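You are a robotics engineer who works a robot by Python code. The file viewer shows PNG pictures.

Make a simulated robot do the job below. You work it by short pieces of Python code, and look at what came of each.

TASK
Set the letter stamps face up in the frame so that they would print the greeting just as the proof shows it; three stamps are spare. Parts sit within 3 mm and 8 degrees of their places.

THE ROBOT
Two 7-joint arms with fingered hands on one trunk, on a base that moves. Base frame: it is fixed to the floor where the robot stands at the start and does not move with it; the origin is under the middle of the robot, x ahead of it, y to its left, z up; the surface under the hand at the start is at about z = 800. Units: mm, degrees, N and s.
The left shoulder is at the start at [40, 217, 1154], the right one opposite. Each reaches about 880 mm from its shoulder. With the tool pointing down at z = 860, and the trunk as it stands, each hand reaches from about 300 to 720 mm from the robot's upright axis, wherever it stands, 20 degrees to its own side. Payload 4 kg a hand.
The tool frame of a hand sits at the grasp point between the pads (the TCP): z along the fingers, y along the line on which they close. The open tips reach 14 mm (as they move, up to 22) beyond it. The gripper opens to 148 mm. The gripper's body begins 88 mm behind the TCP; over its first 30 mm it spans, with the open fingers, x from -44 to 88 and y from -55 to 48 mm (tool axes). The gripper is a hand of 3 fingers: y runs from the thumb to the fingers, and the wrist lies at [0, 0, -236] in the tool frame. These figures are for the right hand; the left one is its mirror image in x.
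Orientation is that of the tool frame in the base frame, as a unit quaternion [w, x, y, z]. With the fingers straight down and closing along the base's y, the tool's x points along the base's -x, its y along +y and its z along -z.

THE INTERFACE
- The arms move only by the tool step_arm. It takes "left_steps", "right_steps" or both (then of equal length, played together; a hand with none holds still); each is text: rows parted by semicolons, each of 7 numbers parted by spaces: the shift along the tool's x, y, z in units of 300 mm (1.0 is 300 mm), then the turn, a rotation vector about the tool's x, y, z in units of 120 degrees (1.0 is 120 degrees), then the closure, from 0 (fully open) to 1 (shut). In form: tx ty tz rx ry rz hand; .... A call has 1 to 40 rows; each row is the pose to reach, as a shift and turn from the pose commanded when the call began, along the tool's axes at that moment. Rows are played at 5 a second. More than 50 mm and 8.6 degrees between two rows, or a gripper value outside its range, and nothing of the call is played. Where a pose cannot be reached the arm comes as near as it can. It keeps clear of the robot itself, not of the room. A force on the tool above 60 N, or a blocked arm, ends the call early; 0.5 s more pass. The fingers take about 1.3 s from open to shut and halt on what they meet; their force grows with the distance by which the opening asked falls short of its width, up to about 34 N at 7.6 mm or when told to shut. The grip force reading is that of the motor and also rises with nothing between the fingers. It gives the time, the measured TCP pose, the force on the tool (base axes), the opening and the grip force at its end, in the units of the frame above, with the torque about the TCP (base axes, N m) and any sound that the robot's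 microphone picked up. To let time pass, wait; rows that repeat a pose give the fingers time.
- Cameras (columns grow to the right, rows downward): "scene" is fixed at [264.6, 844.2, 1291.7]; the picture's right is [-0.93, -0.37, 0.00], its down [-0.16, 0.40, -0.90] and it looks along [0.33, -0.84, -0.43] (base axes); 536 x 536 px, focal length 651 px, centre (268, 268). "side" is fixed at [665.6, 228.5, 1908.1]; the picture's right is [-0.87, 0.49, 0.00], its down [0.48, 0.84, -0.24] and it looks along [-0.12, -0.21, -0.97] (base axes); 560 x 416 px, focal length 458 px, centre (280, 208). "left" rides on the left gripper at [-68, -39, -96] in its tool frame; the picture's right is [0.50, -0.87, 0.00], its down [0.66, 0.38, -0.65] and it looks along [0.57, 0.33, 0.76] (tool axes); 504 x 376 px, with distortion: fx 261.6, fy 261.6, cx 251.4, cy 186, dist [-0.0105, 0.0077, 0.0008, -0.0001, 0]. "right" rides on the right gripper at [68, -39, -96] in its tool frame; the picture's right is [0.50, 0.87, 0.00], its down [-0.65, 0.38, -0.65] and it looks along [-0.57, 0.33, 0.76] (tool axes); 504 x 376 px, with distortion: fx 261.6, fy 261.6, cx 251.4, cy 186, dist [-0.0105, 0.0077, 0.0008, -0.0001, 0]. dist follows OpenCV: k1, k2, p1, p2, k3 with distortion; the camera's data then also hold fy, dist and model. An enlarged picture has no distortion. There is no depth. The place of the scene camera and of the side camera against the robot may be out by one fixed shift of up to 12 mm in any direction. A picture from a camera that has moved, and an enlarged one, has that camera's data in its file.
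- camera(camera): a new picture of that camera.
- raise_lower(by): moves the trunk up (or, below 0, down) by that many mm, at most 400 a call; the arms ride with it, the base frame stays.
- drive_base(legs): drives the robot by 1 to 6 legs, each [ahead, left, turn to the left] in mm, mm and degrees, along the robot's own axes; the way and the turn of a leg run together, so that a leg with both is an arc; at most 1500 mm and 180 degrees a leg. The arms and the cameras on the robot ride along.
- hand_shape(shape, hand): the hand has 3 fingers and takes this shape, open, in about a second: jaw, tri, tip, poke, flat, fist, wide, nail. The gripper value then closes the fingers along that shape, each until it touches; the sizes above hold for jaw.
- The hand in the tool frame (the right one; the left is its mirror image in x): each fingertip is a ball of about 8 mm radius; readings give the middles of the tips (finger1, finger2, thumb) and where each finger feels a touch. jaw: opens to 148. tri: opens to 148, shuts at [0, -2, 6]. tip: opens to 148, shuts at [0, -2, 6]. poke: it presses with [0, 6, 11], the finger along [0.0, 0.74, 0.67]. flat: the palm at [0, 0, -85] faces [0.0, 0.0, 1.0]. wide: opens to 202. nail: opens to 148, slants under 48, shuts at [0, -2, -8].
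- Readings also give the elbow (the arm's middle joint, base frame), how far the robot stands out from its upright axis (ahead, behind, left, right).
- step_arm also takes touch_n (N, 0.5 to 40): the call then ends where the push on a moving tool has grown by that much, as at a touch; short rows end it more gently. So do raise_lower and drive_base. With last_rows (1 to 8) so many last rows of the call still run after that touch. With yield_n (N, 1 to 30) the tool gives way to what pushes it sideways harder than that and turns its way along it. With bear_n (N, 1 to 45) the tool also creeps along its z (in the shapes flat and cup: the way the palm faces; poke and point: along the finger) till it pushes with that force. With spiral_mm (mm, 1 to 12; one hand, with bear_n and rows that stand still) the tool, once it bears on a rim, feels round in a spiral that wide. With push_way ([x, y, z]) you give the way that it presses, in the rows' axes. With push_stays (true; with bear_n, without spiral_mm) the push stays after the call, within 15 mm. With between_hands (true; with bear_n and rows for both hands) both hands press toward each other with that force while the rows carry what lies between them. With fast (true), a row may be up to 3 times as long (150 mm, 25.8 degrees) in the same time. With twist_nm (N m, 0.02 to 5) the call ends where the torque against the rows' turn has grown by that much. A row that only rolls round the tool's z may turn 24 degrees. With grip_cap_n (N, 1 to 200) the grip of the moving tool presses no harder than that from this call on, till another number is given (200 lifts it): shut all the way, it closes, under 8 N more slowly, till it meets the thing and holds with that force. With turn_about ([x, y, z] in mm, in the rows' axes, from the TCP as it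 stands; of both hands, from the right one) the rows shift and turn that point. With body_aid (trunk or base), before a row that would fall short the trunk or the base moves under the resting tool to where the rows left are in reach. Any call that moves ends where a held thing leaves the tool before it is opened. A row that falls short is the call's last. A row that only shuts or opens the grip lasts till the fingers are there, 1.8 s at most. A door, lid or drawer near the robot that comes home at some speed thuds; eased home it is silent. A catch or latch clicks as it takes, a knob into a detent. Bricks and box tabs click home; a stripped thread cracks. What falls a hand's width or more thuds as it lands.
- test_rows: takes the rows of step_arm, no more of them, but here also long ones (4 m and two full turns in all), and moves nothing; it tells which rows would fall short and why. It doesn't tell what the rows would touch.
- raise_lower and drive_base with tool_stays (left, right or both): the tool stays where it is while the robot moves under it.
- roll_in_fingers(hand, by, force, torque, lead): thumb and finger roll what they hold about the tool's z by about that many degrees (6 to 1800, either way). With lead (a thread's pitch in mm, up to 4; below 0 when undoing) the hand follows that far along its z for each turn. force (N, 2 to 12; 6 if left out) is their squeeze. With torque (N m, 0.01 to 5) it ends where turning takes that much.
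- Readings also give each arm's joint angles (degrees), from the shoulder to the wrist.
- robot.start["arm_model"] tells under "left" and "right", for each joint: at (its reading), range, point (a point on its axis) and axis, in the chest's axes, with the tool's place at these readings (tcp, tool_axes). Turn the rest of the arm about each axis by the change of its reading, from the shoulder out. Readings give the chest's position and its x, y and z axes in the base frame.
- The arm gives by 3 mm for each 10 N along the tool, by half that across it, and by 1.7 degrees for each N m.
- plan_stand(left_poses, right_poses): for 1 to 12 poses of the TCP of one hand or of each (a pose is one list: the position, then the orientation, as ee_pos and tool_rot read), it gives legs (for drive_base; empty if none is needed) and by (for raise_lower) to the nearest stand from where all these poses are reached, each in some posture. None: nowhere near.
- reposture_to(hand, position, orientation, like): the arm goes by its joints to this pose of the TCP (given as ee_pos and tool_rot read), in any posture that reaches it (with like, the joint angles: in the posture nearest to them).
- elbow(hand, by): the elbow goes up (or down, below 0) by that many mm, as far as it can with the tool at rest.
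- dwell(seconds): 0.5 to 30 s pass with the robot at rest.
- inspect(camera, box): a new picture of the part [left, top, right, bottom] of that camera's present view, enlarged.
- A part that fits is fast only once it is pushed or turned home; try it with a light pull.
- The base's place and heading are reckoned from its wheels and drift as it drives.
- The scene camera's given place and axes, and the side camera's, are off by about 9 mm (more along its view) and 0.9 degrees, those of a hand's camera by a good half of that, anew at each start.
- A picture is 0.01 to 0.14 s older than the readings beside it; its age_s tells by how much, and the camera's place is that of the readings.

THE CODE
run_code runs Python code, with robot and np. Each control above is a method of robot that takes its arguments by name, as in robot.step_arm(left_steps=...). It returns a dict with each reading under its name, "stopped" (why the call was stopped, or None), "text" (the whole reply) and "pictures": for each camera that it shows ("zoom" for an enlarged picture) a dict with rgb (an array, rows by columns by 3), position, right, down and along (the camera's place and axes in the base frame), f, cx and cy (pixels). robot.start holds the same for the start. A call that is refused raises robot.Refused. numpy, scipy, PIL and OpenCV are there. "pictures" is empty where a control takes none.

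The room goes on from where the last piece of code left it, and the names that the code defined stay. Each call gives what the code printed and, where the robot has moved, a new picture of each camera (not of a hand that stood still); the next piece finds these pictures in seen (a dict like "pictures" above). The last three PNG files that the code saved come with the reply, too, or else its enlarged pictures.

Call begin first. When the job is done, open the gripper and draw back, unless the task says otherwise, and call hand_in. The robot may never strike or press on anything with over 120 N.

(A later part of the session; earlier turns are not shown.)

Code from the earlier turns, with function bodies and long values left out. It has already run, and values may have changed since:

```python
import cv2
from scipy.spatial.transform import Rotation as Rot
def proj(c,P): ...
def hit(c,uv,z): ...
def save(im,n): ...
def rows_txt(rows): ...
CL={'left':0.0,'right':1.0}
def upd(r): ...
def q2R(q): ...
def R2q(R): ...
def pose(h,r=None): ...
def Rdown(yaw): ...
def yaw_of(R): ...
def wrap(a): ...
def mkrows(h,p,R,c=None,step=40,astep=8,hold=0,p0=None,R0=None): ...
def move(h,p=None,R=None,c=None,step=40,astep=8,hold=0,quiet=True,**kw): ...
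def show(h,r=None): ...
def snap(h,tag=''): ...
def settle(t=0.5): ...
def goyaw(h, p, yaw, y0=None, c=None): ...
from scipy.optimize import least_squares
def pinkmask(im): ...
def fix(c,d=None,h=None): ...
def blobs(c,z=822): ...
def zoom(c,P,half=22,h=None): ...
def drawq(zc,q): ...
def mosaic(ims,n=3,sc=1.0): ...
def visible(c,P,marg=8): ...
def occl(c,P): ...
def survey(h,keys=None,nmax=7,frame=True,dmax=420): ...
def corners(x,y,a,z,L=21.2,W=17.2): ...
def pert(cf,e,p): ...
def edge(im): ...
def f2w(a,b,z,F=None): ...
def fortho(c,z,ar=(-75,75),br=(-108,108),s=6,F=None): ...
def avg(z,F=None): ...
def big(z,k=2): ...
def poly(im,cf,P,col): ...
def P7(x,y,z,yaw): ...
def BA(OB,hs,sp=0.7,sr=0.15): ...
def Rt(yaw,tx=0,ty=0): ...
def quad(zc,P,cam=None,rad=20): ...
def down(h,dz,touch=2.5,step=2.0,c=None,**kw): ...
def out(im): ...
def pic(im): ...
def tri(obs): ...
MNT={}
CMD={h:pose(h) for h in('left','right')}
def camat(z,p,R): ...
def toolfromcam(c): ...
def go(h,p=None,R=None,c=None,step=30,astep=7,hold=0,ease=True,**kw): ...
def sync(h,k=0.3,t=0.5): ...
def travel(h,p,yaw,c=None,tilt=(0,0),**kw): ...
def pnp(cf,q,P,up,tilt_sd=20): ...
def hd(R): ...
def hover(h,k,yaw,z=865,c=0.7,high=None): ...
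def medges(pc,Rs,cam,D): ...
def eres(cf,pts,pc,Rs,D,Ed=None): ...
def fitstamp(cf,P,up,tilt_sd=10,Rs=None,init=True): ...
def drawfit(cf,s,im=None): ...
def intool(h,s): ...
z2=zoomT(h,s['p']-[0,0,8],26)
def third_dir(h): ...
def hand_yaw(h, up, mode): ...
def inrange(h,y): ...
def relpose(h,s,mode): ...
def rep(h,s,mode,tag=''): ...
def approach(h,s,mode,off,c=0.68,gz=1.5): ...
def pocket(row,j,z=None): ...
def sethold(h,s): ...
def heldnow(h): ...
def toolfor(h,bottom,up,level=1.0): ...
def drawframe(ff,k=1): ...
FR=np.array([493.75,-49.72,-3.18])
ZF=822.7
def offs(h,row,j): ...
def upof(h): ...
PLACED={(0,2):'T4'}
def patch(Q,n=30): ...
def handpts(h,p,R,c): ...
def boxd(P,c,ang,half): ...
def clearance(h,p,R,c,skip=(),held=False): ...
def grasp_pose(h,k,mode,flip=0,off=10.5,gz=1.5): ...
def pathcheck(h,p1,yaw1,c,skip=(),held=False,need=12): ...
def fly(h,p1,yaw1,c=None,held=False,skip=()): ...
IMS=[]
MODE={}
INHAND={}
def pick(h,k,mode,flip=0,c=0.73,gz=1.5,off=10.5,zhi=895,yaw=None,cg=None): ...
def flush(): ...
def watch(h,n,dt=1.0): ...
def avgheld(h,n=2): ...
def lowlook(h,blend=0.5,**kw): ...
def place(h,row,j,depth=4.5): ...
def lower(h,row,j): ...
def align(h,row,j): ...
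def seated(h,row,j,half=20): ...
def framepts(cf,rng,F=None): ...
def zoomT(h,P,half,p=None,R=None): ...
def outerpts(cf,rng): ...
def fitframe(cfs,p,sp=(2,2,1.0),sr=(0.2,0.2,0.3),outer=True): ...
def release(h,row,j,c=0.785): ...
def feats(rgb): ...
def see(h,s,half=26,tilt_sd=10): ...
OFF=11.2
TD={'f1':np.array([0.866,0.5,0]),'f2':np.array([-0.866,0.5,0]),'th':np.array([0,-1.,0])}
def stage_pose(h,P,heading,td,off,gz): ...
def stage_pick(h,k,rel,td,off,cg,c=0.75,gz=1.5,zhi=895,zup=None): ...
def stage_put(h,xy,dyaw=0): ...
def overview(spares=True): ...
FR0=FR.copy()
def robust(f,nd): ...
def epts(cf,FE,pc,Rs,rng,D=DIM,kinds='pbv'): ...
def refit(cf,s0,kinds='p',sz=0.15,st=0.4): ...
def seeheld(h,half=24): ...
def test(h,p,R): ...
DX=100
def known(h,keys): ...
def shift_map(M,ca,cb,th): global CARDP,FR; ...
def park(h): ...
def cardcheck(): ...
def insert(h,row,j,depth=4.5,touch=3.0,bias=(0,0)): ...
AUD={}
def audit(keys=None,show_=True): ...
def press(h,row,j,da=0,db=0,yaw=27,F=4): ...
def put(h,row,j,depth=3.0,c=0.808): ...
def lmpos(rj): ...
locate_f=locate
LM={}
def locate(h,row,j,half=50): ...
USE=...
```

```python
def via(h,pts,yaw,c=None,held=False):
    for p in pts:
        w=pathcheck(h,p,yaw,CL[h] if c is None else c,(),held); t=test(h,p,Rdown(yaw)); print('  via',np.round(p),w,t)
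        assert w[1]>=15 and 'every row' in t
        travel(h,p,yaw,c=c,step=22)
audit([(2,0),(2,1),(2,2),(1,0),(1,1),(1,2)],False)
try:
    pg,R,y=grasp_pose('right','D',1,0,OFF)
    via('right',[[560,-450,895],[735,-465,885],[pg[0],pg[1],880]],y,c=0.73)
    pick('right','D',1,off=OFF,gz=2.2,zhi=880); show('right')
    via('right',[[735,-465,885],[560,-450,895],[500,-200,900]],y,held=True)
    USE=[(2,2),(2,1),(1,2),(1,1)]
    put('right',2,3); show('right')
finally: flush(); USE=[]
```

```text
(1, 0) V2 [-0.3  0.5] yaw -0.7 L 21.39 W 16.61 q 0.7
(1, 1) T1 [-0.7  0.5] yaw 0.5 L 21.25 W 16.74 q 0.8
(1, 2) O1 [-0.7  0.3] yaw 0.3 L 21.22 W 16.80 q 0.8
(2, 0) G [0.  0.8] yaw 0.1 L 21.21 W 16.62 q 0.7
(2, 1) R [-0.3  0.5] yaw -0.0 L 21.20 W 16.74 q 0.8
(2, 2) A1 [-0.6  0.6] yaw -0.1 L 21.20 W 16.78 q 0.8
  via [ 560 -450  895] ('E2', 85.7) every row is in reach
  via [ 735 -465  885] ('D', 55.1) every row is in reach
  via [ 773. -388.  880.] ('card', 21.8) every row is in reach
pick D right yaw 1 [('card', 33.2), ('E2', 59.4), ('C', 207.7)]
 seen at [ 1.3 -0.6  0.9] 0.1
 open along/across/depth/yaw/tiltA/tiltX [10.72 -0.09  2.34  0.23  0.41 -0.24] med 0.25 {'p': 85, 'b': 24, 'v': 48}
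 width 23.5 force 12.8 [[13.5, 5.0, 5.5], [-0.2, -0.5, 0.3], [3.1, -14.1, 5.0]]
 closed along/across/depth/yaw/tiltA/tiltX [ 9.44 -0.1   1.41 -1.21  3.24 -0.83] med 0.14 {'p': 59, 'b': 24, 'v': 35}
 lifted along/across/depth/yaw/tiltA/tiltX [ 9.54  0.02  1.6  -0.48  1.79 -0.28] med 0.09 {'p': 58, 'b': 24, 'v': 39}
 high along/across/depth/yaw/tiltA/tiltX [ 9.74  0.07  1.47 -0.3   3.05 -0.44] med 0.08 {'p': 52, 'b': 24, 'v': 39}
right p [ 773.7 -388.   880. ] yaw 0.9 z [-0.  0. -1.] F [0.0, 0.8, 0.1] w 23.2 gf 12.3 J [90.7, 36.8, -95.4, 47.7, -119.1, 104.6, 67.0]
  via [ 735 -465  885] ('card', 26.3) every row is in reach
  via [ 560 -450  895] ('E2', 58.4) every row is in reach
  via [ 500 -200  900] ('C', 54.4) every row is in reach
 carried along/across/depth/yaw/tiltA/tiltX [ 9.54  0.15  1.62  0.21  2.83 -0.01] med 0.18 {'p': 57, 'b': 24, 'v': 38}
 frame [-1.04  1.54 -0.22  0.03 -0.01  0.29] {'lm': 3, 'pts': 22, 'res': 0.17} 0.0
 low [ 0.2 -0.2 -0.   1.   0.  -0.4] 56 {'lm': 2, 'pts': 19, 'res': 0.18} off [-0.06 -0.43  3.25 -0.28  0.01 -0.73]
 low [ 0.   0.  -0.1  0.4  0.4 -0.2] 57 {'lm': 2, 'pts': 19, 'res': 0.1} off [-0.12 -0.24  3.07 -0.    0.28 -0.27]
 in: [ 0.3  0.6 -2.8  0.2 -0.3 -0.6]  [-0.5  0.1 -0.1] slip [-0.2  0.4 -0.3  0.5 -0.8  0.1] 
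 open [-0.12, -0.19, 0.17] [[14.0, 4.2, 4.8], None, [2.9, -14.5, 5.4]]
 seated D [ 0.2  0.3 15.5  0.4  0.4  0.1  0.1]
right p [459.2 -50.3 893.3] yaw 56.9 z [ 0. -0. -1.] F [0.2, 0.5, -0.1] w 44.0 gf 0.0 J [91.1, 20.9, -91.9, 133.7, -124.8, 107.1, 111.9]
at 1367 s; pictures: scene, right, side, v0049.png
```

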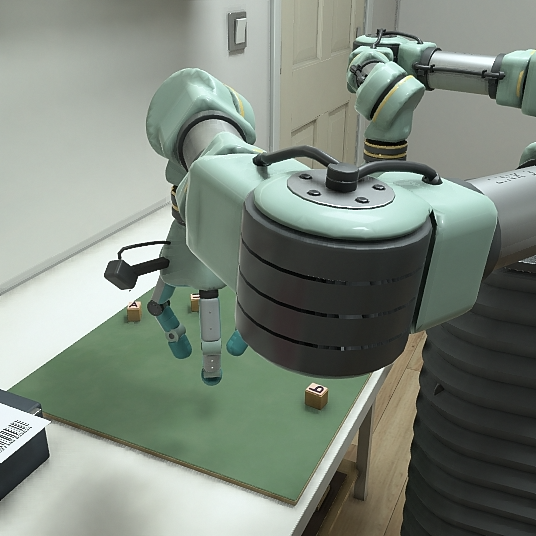

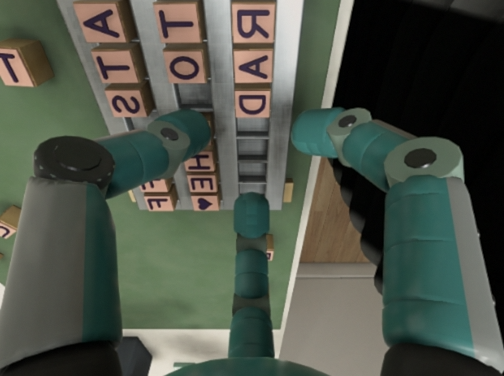

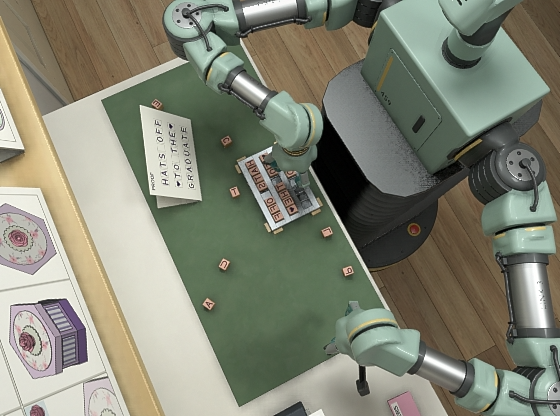

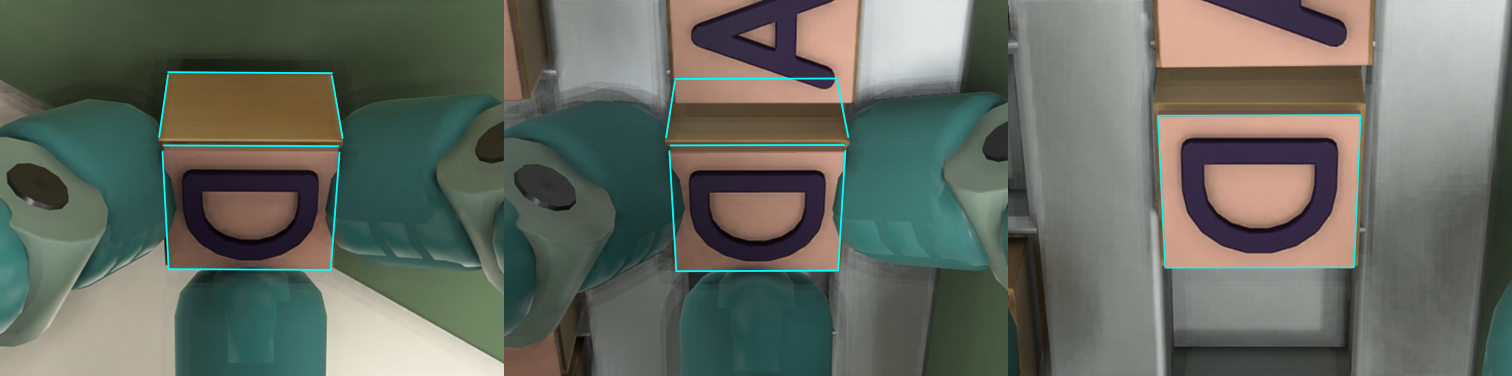

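```python
def release(h,row,j,c=0.805):
    go(h,c=c,hold=2); r=settle(); T=r.get(h+'_touch') or []; print(' open',r[h+'_mean force'],T)
    if sum(t is not None and np.hypot(t[0],t[1])<18 for t in T)>=2:
        go(h,c=c-0.022,hold=2); r=settle(); print(' wider',r[h+'_mean force'],r.get(h+'_touch'))
    go(h,CMD[h][0]+[0,0,24],step=5); k=INHAND.pop(h); PLACED[row,j]=k
    p=CMD[h][0]; go(h,[p[0],p[1],895],Rdown(yaw_of(CMD[h][1])),c=0.7,step=15); settle()
    try: locate(h,row,j)
    except RuntimeError as e: print(e)
    o,im=seated(h,row,j); IMS.append(im); print(' seated',k,o if o is None else o.round(1))
    if o is None or abs(o[2]-15.3)>1.4 or abs(o[4:6]).max()>3: raise RuntimeError('check the seat')
def put(h,row,j,use,depth=3.0):
    global USE
    try:
        USE=use; align(h,row,j); insert(h,row,j,depth,touch=4.0,bias=(0,0.2 if MODE[h]==0 else -0.15)); release(h,row,j,0.803)
    finally: USE=[]
try:
    park('right'); audit([(2,3),(2,2),(1,2),(1,4),(1,5),(1,6),(1,7),(0,3)],False)
    stage_pick('left','A3',270,third_dir('left'),11.2,0.866,zhi=885); stage_put('left',(630,120),0); park('left')
    fly('right',[600,-20,900],80)
    pick('right','U',1,off=OFF,gz=2.2); put('right',2,4,[(2,3),(2,2),(1,2),(2,1)])
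    park('right'); audit([(2,4),(2,3),(1,4),(1,5)],False)
finally: flush()
```

```text
(0, 3) S [0. 0.] yaw 0.4 L 20.89 W 16.81 q 0.9
(1, 2) O1 [-0.7  0.3] yaw 0.4 L 21.22 W 16.82 q 0.8
(1, 4) T3 [-0.2 -0.3] yaw -0.1 L 21.42 W 16.67 q 0.7
(1, 5) H1 [-0.2  0.3] yaw -0.2 L 21.42 W 16.76 q 0.8
(1, 6) E1 [-0.2 -0.3] yaw 0.1 L 21.38 W 16.89 q 0.8
(1, 7) V1 [-0.1 -0.4] yaw 0.4 L 21.40 W 16.91 q 0.8
(2, 2) A1 [-0.3 -0.1] yaw 0.9 L 21.19 W 16.73 q 0.9
(2, 3) D [0.  0.3] yaw 0.2 L 21.19 W 16.82 q 0.8
shift A3 left yaw 56 [('U', 25.9), ('frame', 158.4), ('in:F2', 174.0)]
 seen at [ 0.5  0.4 -0.7] -0.1 {'p': 95, 'b': 24, 'v': 48}
 seen at [ 1.1  0.3 -0.5] -0.1 {'p': 95, 'b': 24, 'v': 48}
 width 22.5 force 11.3 [[-12.3, 3.6, 6.3], [0.3, 0.2, 0.6], [-2.7, -15.0, 4.9]]
 lifted: width 22.6 force 10.4 (array([-0.9, -1.5,  0.1]), 1.2, array([2.4, 1.5]), {'p': 70, 'b': 24, 'v': 34})
 put [('U', 40.2), ('frame', 48.3), ('in:F2', 60.1)]
 no touch [ 0.   0.  -0.5]
 now at [629.1 119.8 829.6] -66.6 0.06855929772256354 {'p': 81, 'b': 24, 'v': 48}
pick U right yaw 92 [('A3', 26.7), ('frame', 102.6), ('T2', 112.1)]
 seen at [ 0.9 -0.5  0.7] 0.0
 open along/across/depth/yaw/tiltA/tiltX [11.29 -0.14  2.06  0.33 -0.   -0.01] med 0.14 {'p': 90, 'b': 24, 'v': 48}
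 width 23.0 force 11.8 [[13.6, 4.1, 5.4], [1.2, -0.5, 1.1], [1.5, -15.0, 5.1]]
 closed along/across/depth/yaw/tiltA/tiltX [10.24  1.05  0.65 -1.05  3.82  0.71] med 0.13 {'p': 63, 'b': 24, 'v': 32}
 lifted along/across/depth/yaw/tiltA/tiltX [10.24  1.44  0.83 -1.    2.35  1.6 ] med 0.11 {'p': 68, 'b': 24, 'v': 36}
 high along/across/depth/yaw/tiltA/tiltX [10.2   1.41  0.86 -1.06  2.44  1.6 ] med 0.09 {'p': 68, 'b': 24, 'v': 37}
 carried along/across/depth/yaw/tiltA/tiltX [ 9.66  0.64  0.82 -2.45  3.88  0.17] med 0.17 {'p': 64, 'b': 24, 'v': 38}
 frame [-1.62  0.28 -0.27  0.01 -0.02  0.24] {'lm': 3, 'pts': 19, 'res': 0.11} 0.0
 low [ 0.7 -0.4 -0.1  1.9  0.6 -0.3] 62 {'lm': 2, 'pts': 25, 'res': 0.15} off [ 0.44  0.09  3.67 -0.22  0.4  -1.35]
 low [ 0.2 -0.  -0.2  0.8  0.5  0.1] 61 {'lm': 2, 'pts': 24, 'res': 0.09} off [ 0.93 -0.09  2.76  0.24  0.32 -0.54]
 low [ 0.1  0.  -0.1  0.4  0.3  0.1] 58 {'lm': 2, 'pts': 25, 'res': 0.18} off [ 0.12 -0.14  2.71 -0.06  0.17 -0.28]
 in: [-0.5  0.3 -2.4 -0.1  0.2 -0.3]  [0.3 0.1 0.2] slip [ 0.1  0.1 -0.3 -0.   0.1 -0.1] 
 open [0.13, -0.35, -0.42] []
landmarks not seen
 seated U None
Traceback (most recent call last):
  File "code86", line 21, in <module>
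    pick('right','U',1,off=OFF,gz=2.2); put('right',2,4,[(2,3),(2,2),(1,2),(2,1)])
                                        ~~~^^^^^^^^^^^^^^^^^^^^^^^^^^^^^^^^^^^^^^^
  File "code86", line 15, in put
    USE=use; align(h,row,j); insert(h,row,j,depth,touch=4.0,bias=(0,0.2 if MODE[h]==0 else -0.15)); release(h,row,j,0.803)
                                                                                                    ~~~~~~~^^^^^^^^^^^^^^^
  File "code86", line 11, in release
    if o is None or abs(o[2]-15.3)>1.4 or abs(o[4:6]).max()>3: raise RuntimeError('check the seat')
                                                               ^^^^^^^^^^^^^^^^^^^^^^^^^^^^^^^^^^^^
RuntimeError: check the seat
at 1444 s; pictures: scene, right, side, v0050.png
```

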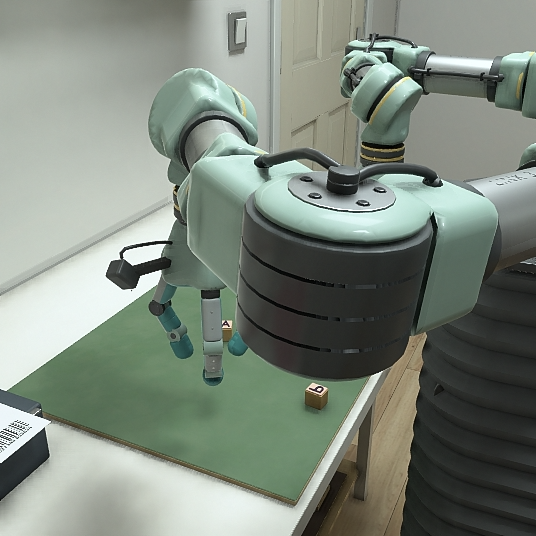

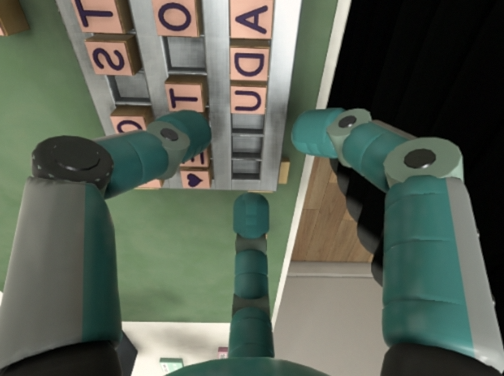

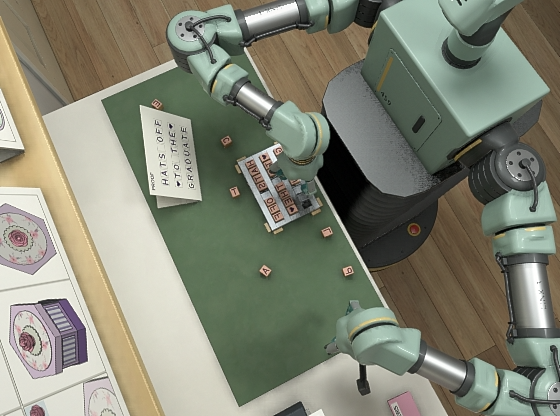

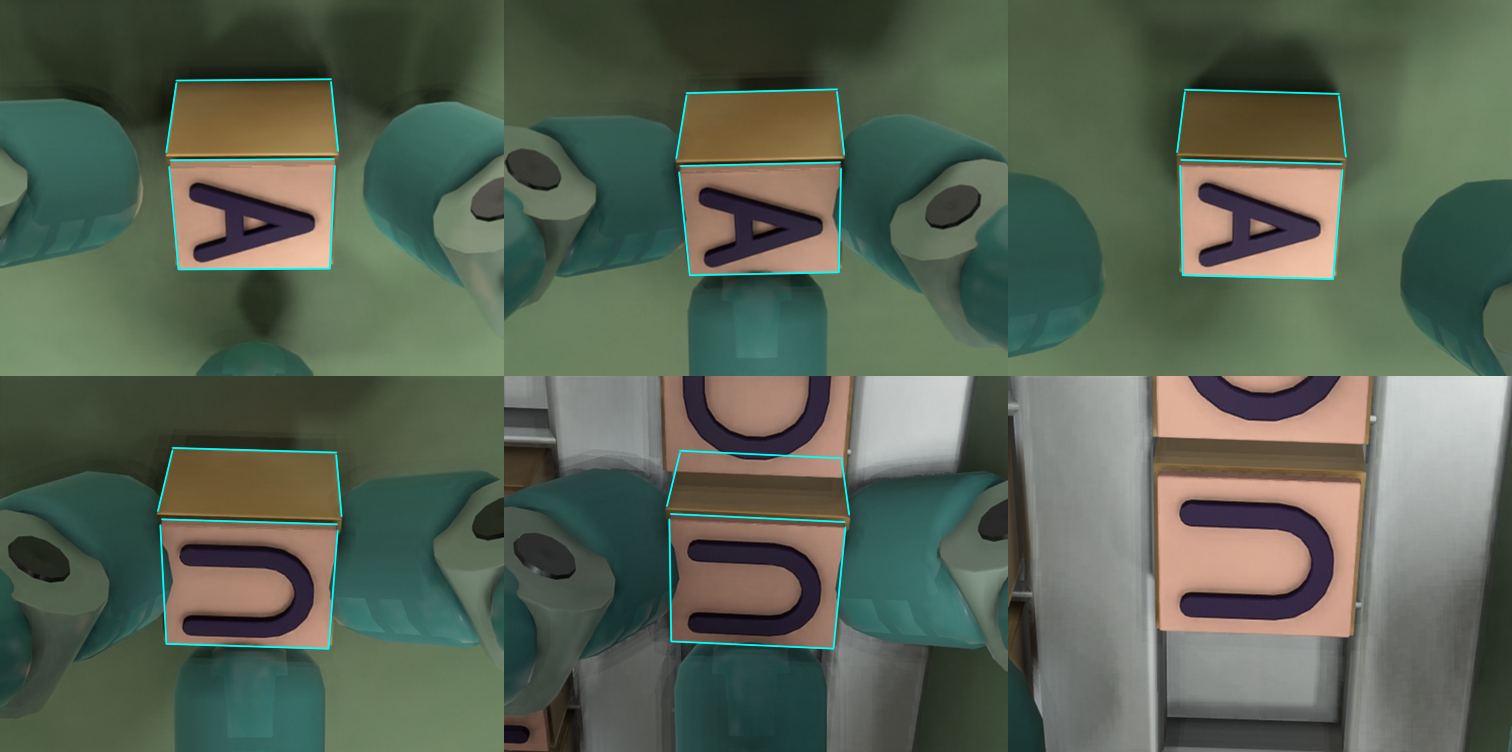

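```python
_quad=quad
def quad(zc,P,cam=None,rad=20):
    if rad>12: return _quad(zc,P,cam,rad)
    cf=cam or fix(zc); H,W=zc['rgb'].shape[:2]; m=np.zeros((H,W),np.uint8)
    cv2.fillPoly(m,[np.round(proj(cf,corners(P[0],P[1],FR[2],P[2],29,23.4))).astype(np.int32)],1)
    z=dict(zc); z['rgb']=zc['rgb']*m[...,None]
    return _quad(z,P,cf,rad)
try:
    USE=[(2,3),(2,2),(1,2)]; print(locate('right',2,4))
    for rj in((2,4),(2,3),(1,4)): o,im=seated('right',*rj); print(rj,o); IMS.append(im)
    USE=[]; park('right'); audit([(2,4),(2,3),(1,4),(1,5)],False)
finally: flush(); USE=[]
```

```text
Traceback (most recent call last):
  File "code87", line 10, in <module>
    USE=[(2,3),(2,2),(1,2)]; print(locate('right',2,4))
                                   ~~~~~~^^^^^^^^^^^^^
  File "code84", line 12, in locate
    if len(obs)<2: raise RuntimeError('landmarks not seen')
                   ^^^^^^^^^^^^^^^^^^^^^^^^^^^^^^^^^^^^^^^^
RuntimeError: landmarks not seen
at 1444 s; pictures: 2271_zoom.png, 2272_zoom.png, 2273_zoom.png
```

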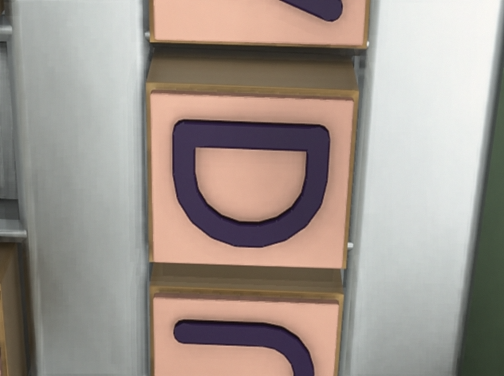

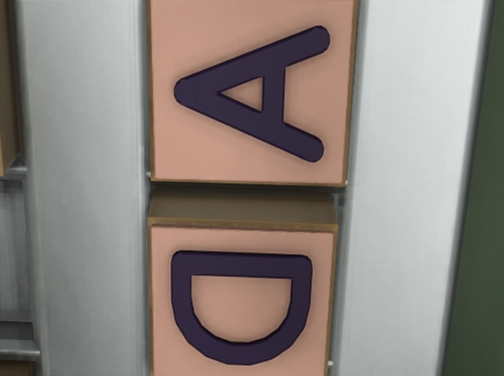

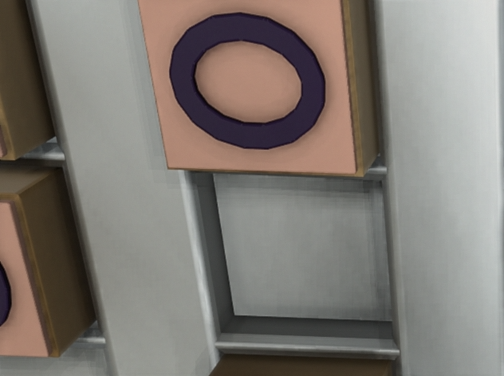

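```python
_locate_lm=locate
def locate(h,row,j,half=50):
    if h not in INHAND: return locate_f(h,row,j,half)
    try: return _locate_lm(h,row,j,half)
    except RuntimeError as e:
        print(e); return locate_f(h,row,j,half)
try:
    ff=locate('right',2,4); print(ff['x'],ff['n'])
    for rj in((2,4),(2,3),(1,4)): o,im=seated('right',*rj); print(rj,o); IMS.append(im)
    park('right'); audit([(2,4),(2,3),(1,4),(1,5)],False)
    fly('right',[580,-20,900],20)
    pick('right','A3',1,off=OFF,gz=2.2); put('right',2,5,[(2,4),(2,3),(1,4),(0,3)])
    park('right'); audit([(2,5),(2,4),(2,3),(1,4),(1,5),(1,6)],False)
finally: flush(); USE=[]
```

```text
[-0.24 -0.23  0.45 -0.04  0.03 -0.04] {'r': 26, 'e': 78}
(2, 4) [ 0.21 -0.86 15.54  0.28 -0.03  0.39  0.06]
(2, 3) [ 0.26 -0.23 15.38  0.5   0.15 -0.12  0.09]
(1, 4) [ 0.18 -0.71 15.54  0.31  0.06 -0.07  0.07]
(1, 4) T3 [-0.1 -0.3] yaw 0.1 L 21.44 W 16.70 q 0.7
(1, 5) H1 [-0.2  0.3] yaw -0.1 L 21.40 W 16.78 q 0.8
(2, 3) D [0.  0.3] yaw 0.3 L 21.19 W 16.81 q 0.7
(2, 4) U [ 0.1 -0.3] yaw -0.1 L 21.21 W 16.82 q 0.9
pick A3 right yaw -7 [('frame', 72.0), ('in:F2', 87.1), ('in:F1', 98.7)]
 seen at [-1.   0.4  1. ] -0.1
 open along/across/depth/yaw/tiltA/tiltX [11.3   0.46  2.03 -0.04 -1.45  0.11] med 0.29 {'p': 72, 'b': 24, 'v': 48}
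 width 22.0 force 9.5 [[12.8, 6.3, 5.0], None, [3.1, -13.1, 5.8]]
 closed along/across/depth/yaw/tiltA/tiltX [ 8.39 -0.69  2.96 -0.78 -0.52  1.3 ] med 0.29 {'p': 61, 'b': 24, 'v': 18}
 lifted along/across/depth/yaw/tiltA/tiltX [10.5  -0.92  1.37  2.49  2.09 -1.46] med 0.28 {'p': 47, 'b': 24, 'v': 41}
 high along/across/depth/yaw/tiltA/tiltX [10.47 -0.73  1.4   2.13  2.76 -1.32] med 0.42 {'p': 48, 'b': 24, 'v': 41}
 carried along/across/depth/yaw/tiltA/tiltX [10.45 -0.58  1.21  1.55  2.52 -0.74] med 0.13 {'p': 60, 'b': 24, 'v': 41}
 frame [-1.54  0.99  0.01 -0.03  0.09  0.05] {'lm': 4, 'pts': 25, 'res': 0.13} 0.0
 low [ 0.7 -0.4 -0.   0.   1.3 -0.3] 60 {'lm': 4, 'pts': 22, 'res': 0.11} off [ 0.02 -0.53  3.52 -0.13  0.98  0.01]
 low [ 0.2 -0.1 -0.1 -0.4  0.5  0.1] 61 {'lm': 4, 'pts': 23, 'res': 0.11} off [ 0.69 -0.27  3.43 -0.    0.41  0.34]
 low [ 0.1 -0.  -0.1 -0.   0.3  0.1] 60 {'lm': 4, 'pts': 22, 'res': 0.09} off [ 0.04 -0.05  2.3   0.02  0.22  0.1 ]
 in: [-0.5  0.  -3.   0.2  0.5 -0.1]  [-0.   0.2 -0. ] slip [ 0.1  0.1 -0.3  0.4  0.4  0.2] 
 open [-0.26, 0.08, 0.08] [None, None, [-1.5, -24.9, 5.2]]
 seated A3 [ 0.2 -0.8 15.6  0.4  0.5  0.4  0. ]
(1, 4) T3 [-0.1 -0.3] yaw -0.1 L 21.45 W 16.69 q 0.8
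(1, 5) H1 [-0.2  0.2] yaw -0.0 L 21.41 W 16.80 q 0.7
(1, 6) E1 [-0.2 -0.3] yaw 0.0 L 21.38 W 16.89 q 0.9
(2, 3) D [0.  0.3] yaw 0.3 L 21.18 W 16.82 q 0.7
(2, 4) U [ 0.1 -0.4] yaw -0.0 L 21.21 W 16.80 q 0.8
(2, 5) A3 [ 0.1 -0.4] yaw 0.2 L 21.21 W 16.84 q 0.8
at 1492 s; pictures: scene, right, side, v0051.png
```

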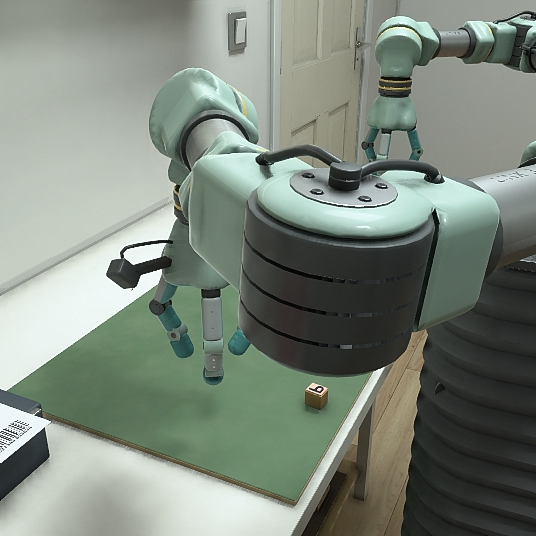

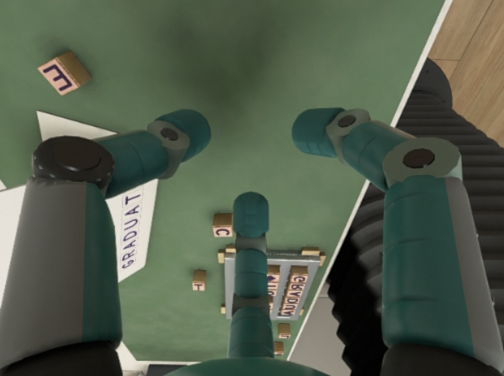

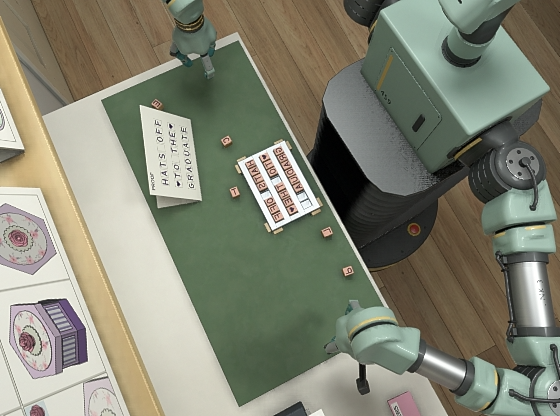

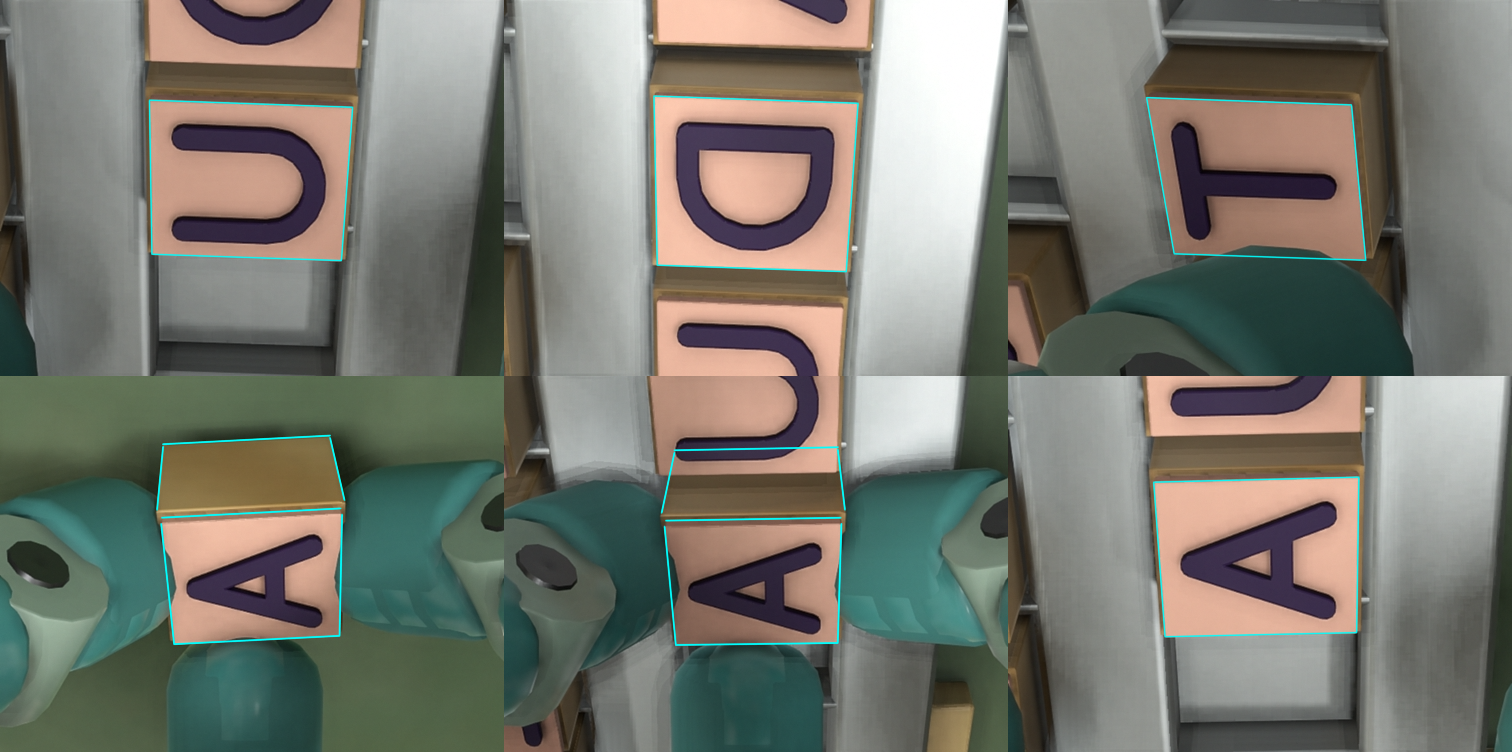

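```python
try:
    pg,R,y=grasp_pose('right','T2',1,0,OFF)
    via('right',[[560,-200,900]],0,c=0.73); via('right',[[pg[0],pg[1],895]],y); show('right'); print(test('right',pg,R))
    pick('right','T2',1,off=OFF,gz=2.2); put('right',2,6,[(2,5),(2,4),(1,5),(1,4)])
    park('right'); audit([(2,6),(2,5),(2,4),(1,5),(1,6),(1,7)],False)
finally: flush(); USE=[]
```

```text
via [ 560 -200  900] ('C', 54.5) every row is in reach
  via [610. -86. 895.] ('in:H2', 46.0) every row is in reach
right p [609.7 -86.3 896.2] yaw -36.6 z [-0.  0. -1.] F [0.4, 0.1, -0.2] w 39.2 gf 0.0 J [84.7, 26.5, -84.3, 105.2, -132.3, 115.7, 166.4]
every row is in reach
pick T2 right yaw -37 [('frame', 24.0), ('in:H2', 33.4), ('in:A2', 33.4)]
 seen at [-0.2  0.4  0.8] -0.2
 open along/across/depth/yaw/tiltA/tiltX [11.01  0.26  2.59  0.1   0.6   0.07] med 0.27 {'p': 76, 'b': 24, 'v': 48}
 width 22.8 force 12.3 [[13.0, 4.3, 5.0], [-0.3, -0.2, 1.4], [2.4, -15.8, 4.9]]
 closed along/across/depth/yaw/tiltA/tiltX [ 8.25  1.11  3.49 -1.73  1.58  0.96] med 0.27 {'p': 51, 'b': 24, 'v': 16}
 lifted along/across/depth/yaw/tiltA/tiltX [10.07  1.61  1.33 -1.93  2.25  0.41] med 0.12 {'p': 59, 'b': 24, 'v': 37}
 high along/across/depth/yaw/tiltA/tiltX [ 9.72  1.48  1.78 -1.87  1.54  1.11] med 0.13 {'p': 67, 'b': 24, 'v': 38}
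 carried along/across/depth/yaw/tiltA/tiltX [ 9.51  1.42  1.51 -3.03  2.5   0.58] med 0.14 {'p': 64, 'b': 24, 'v': 37}
 frame [-1.34  1.12  0.05 -0.01  0.01  0.02] {'lm': 3, 'pts': 18, 'res': 0.1} 0.0
 low [ 0.2 -0.3 -0.   1.6 -0.1 -0.2] 55 {'lm': 4, 'pts': 14, 'res': 0.15} off [ 0.31 -0.33  3.37 -0.23 -0.07 -1.08]
 in: [ 0.1  0.5 -2.9 -0.1  0.1 -1.8]  [ 0.5 -0.1  0. ] slip [ 0.   0.1 -0.3  1.   0.2  0.2] 
 open [0.0, 0.18, 0.04] [None, None, [-1.1, -26.8, 4.5]]
 seated T2 None
Traceback (most recent call last):
  File "code89", line 5, in <module>
    pick('right','T2',1,off=OFF,gz=2.2); put('right',2,6,[(2,5),(2,4),(1,5),(1,4)])
                                         ~~~^^^^^^^^^^^^^^^^^^^^^^^^^^^^^^^^^^^^^^^
  File "code86", line 15, in put
    USE=use; align(h,row,j); insert(h,row,j,depth,touch=4.0,bias=(0,0.2 if MODE[h]==0 else -0.15)); release(h,row,j,0.803)
                                                                                                    ~~~~~~~^^^^^^^^^^^^^^^
  File "code86", line 11, in release
    if o is None or abs(o[2]-15.3)>1.4 or abs(o[4:6]).max()>3: raise RuntimeError('check the seat')
                                                               ^^^^^^^^^^^^^^^^^^^^^^^^^^^^^^^^^^^^
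RuntimeError: check the seat
at 1530 s; pictures: scene, right, side, v0052.png
```

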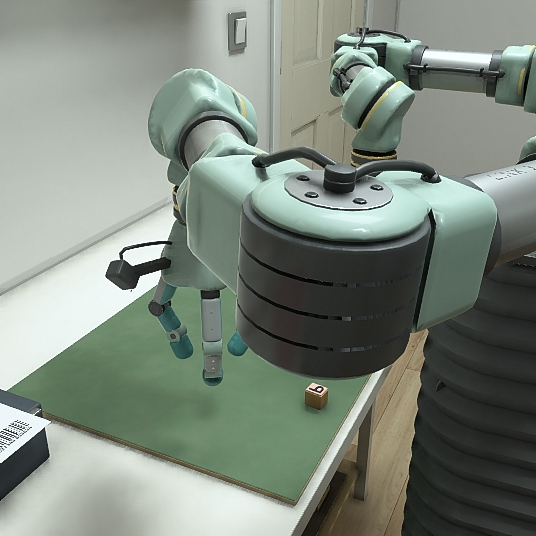

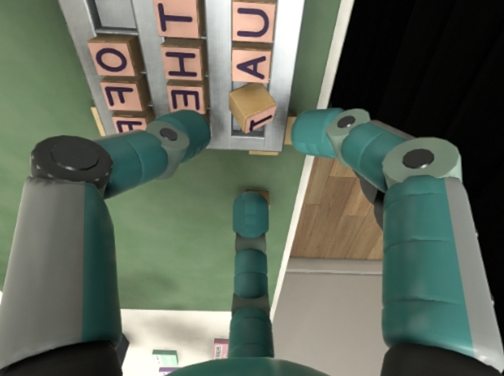

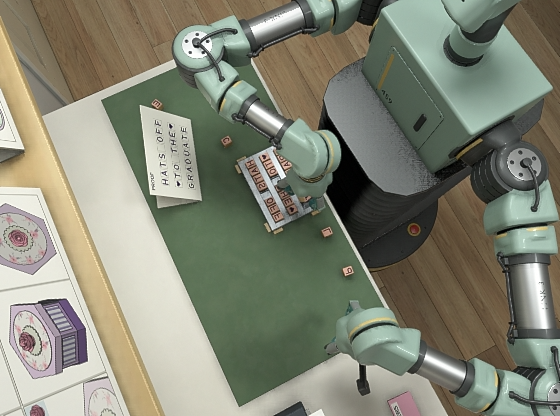

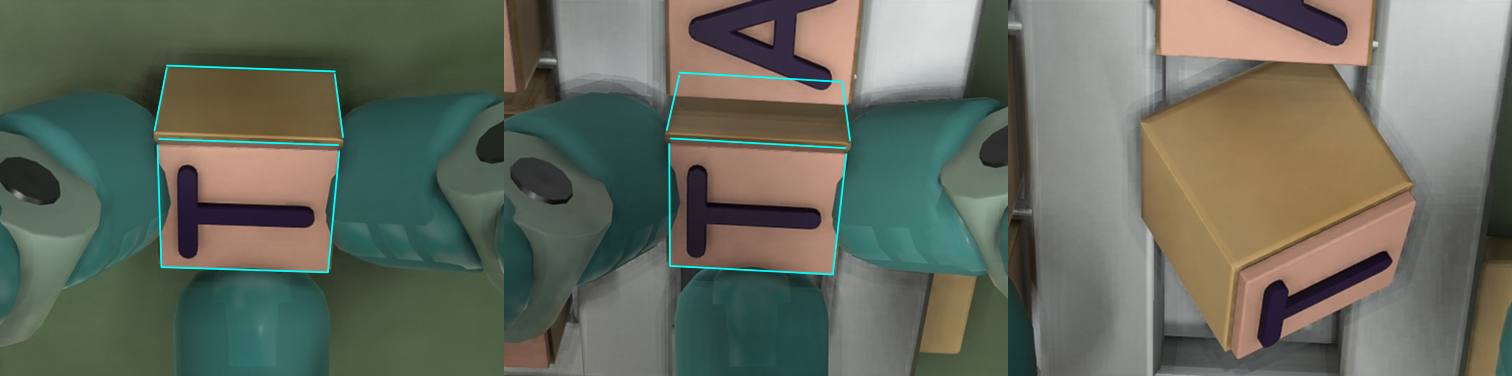

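```python
h='right'; del PLACED[2,6]
ff=locate_f(h,2,6); print(ff['x'],ff['n'])
zt=zoomT(h,pocket(2,6,ZF+12)+[0,5,0],24); pic(big(zt)['rgb'])
```

```text
[ 0.01 -0.09  0.08  0.02  0.01  0.03] {'r': 12, 'e': 42}
at 1530 s; pictures: v0053.png
```

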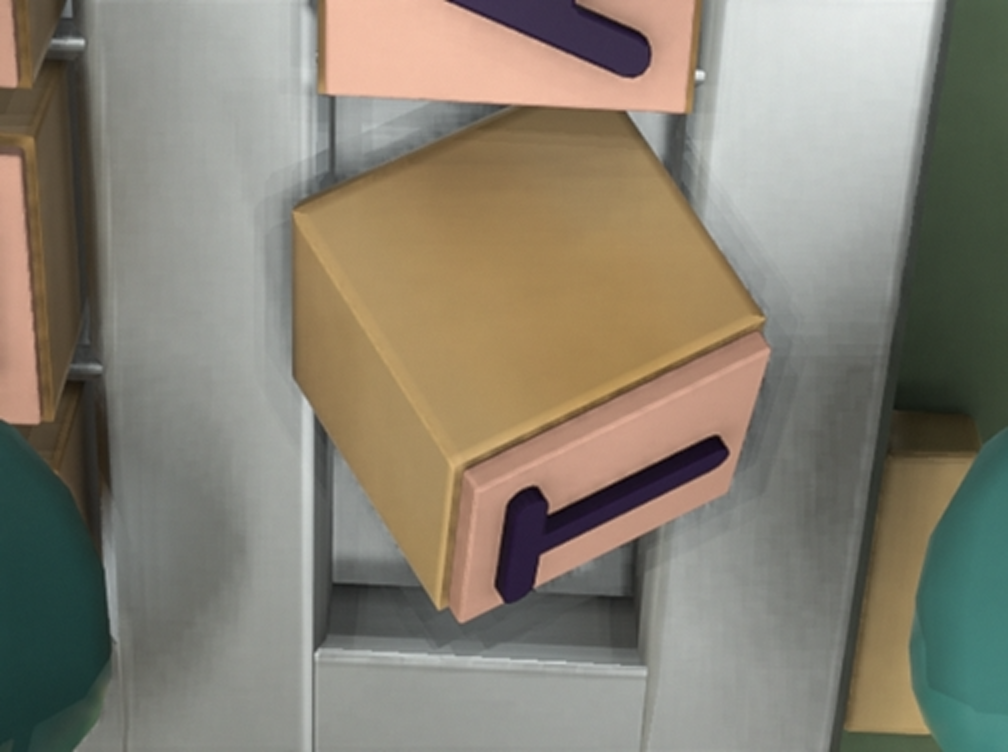

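```python
cf=big(zt)
X=np.array([(10.5,-8.5,0),(-10.5,-8.5,0),(-10.5,8.5,0),(10.5,8.5,0),(11,-9,-21.5),(11,9,-21.5),(11,-9,-1.5),(-11,-9,-1.5),(11,9,-1.5)])
U=np.array([(477,489),(768,348),(728,491),(464,622),(294,211),(294,374),(456,463),(764,318),(441,608)],float)
f=lambda x:(proj(cf,Rot.from_rotvec(x[3:]).apply(X)+x[:3])-U).ravel()
sol=least_squares(f,np.r_[pocket(2,6,ZF+15),-0.9,0,0.3]); pT=sol.x[:3]; RT=Rot.from_rotvec(sol.x[3:]); print(np.std(sol.fun))
Rf=Rot.from_euler('z',FR[2],degrees=True)
BOX=np.array([(i*11,j*9,z) for i in(1,-1) for j in(1,-1) for z in(0,-21.5)])
def descr(p,R):
    print('axes (frame coords): x',Rf.inv().apply(R.apply([1,0,0])),'y',Rf.inv().apply(R.apply([0,1,0])),'z',Rf.inv().apply(R.apply([0,0,1])))
    print('centre',Rf.inv().apply(p+R.apply([0,0,-10.75])-[*FR[:2],ZF]))
    for b in BOX: print(b,Rf.inv().apply(p+R.apply(b)-[*FR[:2],ZF]).round(1))
descr(pT,RT)
def wire(cf,p,R,col=(0,255,255)):
    im=cf['rgb'].copy()
    for i in range(8):
        for j in range(i):
            if (BOX[i]!=BOX[j]).sum()==1: poly(im,cf,p+R.apply(BOX[[i,j]]),col)
    return im
IMS.append(wire(zt,pT,RT))
travel(h,[500,40,915],170,c=0.3); ff=locate_f(h,2,6); print(ff['x'],ff['n'])
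z2=zoomT(h,pT+RT.apply([0,0,-10]),28); IMS.append(wire(z2,pT,RT)); IMS.append(z2['rgb']); flush()
```

```text
1.739263414451275
axes (frame coords): x [0.85 0.26 0.46] y [ 0.03  0.84 -0.54] z [-0.53  0.47  0.7 ]
centre [-40.85  58.63   8.87]
[11.  9.  0.] [-36.9  74.2  16.6]
[ 11.    9.  -21.5] [-25.6  64.    1.5]
[11. -9.  0.] [-37.5  59.1  26.4]
[ 11.   -9.  -21.5] [-26.1  48.9  11.2]
[-11.   9.   0.] [-55.6  68.4   6.5]
[-11.    9.  -21.5] [-44.2  58.2  -8.6]
[-11.  -9.   0.] [-56.2  53.2  16.3]
[-11.   -9.  -21.5] [-44.8  43.1   1.1]
Traceback (most recent call last):
  File "code91", line 21, in <module>
    travel(h,[500,40,915],170,c=0.3); ff=locate_f(h,2,6); print(ff['x'],ff['n'])
                                         ~~~~~~~~^^^^^^^
  File "code83", line 11, in locate
    raise RuntimeError('frame not located')
RuntimeError: frame not located
at 1534 s; pictures: scene, right, side, 2443_zoom.png, 2444_zoom.png, 2445_zoom.png
```

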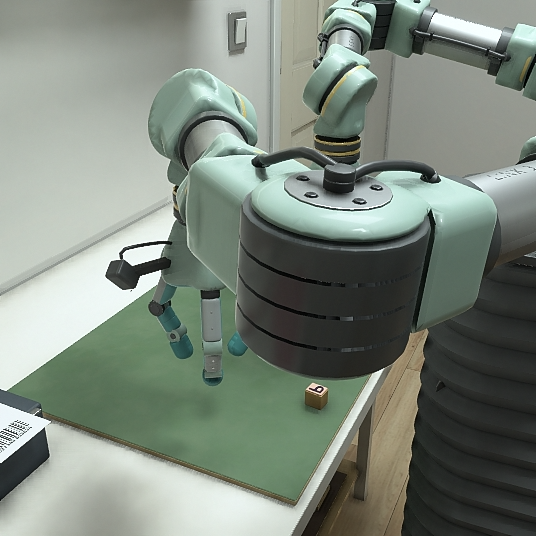

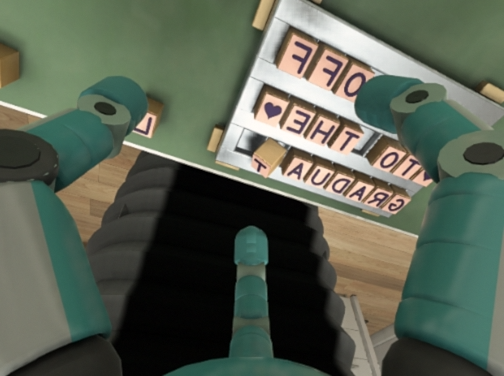

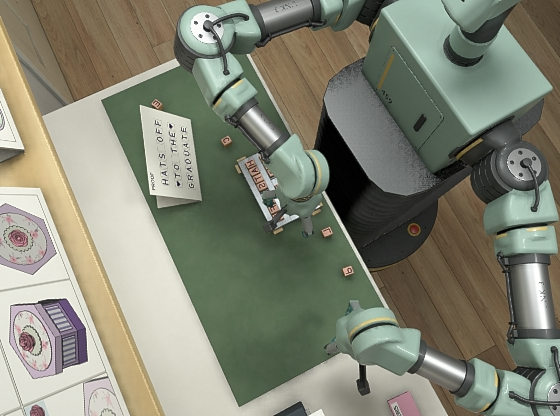

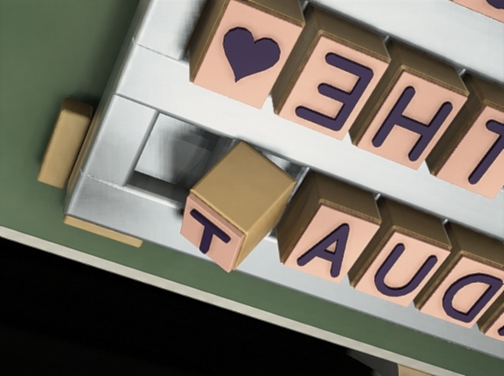

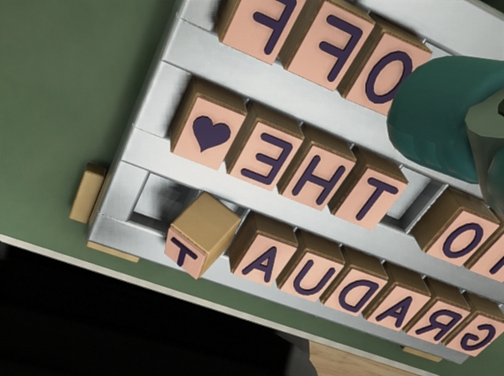

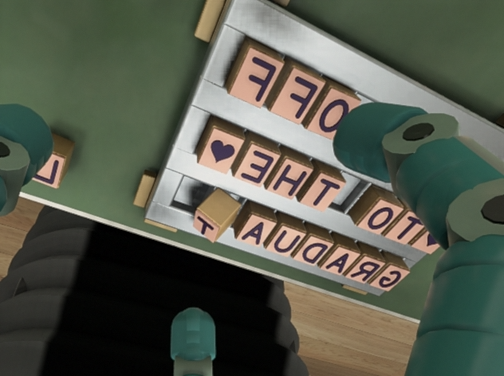

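```python
show('right')
```

```text
right p [499.9  41.  914.7] yaw 169.6 z [-0.  0. -1.] F [0.2, -0.8, -0.3] w 100.3 gf 0.1 J [104.0, 6.5, -102.9, 114.3, -107.6, 88.2, -0.4]
at 1534 s; pictures: none, as the robot has not moved
```

```python
print(TD, BOX, FR, FR0, DX)
Pc=pT+RT.apply([0,0,-10])
z=zoomT('right',Pc,50); pic(np.hstack([z['rgb'],wire(z,pT,RT)]))
c=snap('side'); Pw=Pc+np.array([*(np.array(FR0[:2])-FR[:2]),0]); zs_=zoom(c,Pw,50); pic(big(zs_,2)['rgb'])
c=snap('scene'); zc_=zoom(c,Pw,50); pic(big(zc_,2)['rgb'])
```

```text
{'f1': array([0.87, 0.5 , 0.  ]), 'f2': array([-0.87,  0.5 ,  0.  ]), 'th': array([ 0., -1.,  0.])} [[ 11.    9.    0. ]
 [ 11.    9.  -21.5]
 [ 11.   -9.    0. ]
 [ 11.   -9.  -21.5]
 [-11.    9.    0. ]
 [-11.    9.  -21.5]
 [-11.   -9.    0. ]
 [-11.   -9.  -21.5]] [495.38 -50.02  -2.98] [493.75 -49.72  -3.18] 100
at 1534 s; pictures: v0054.png, v0055.png, v0056.png
```

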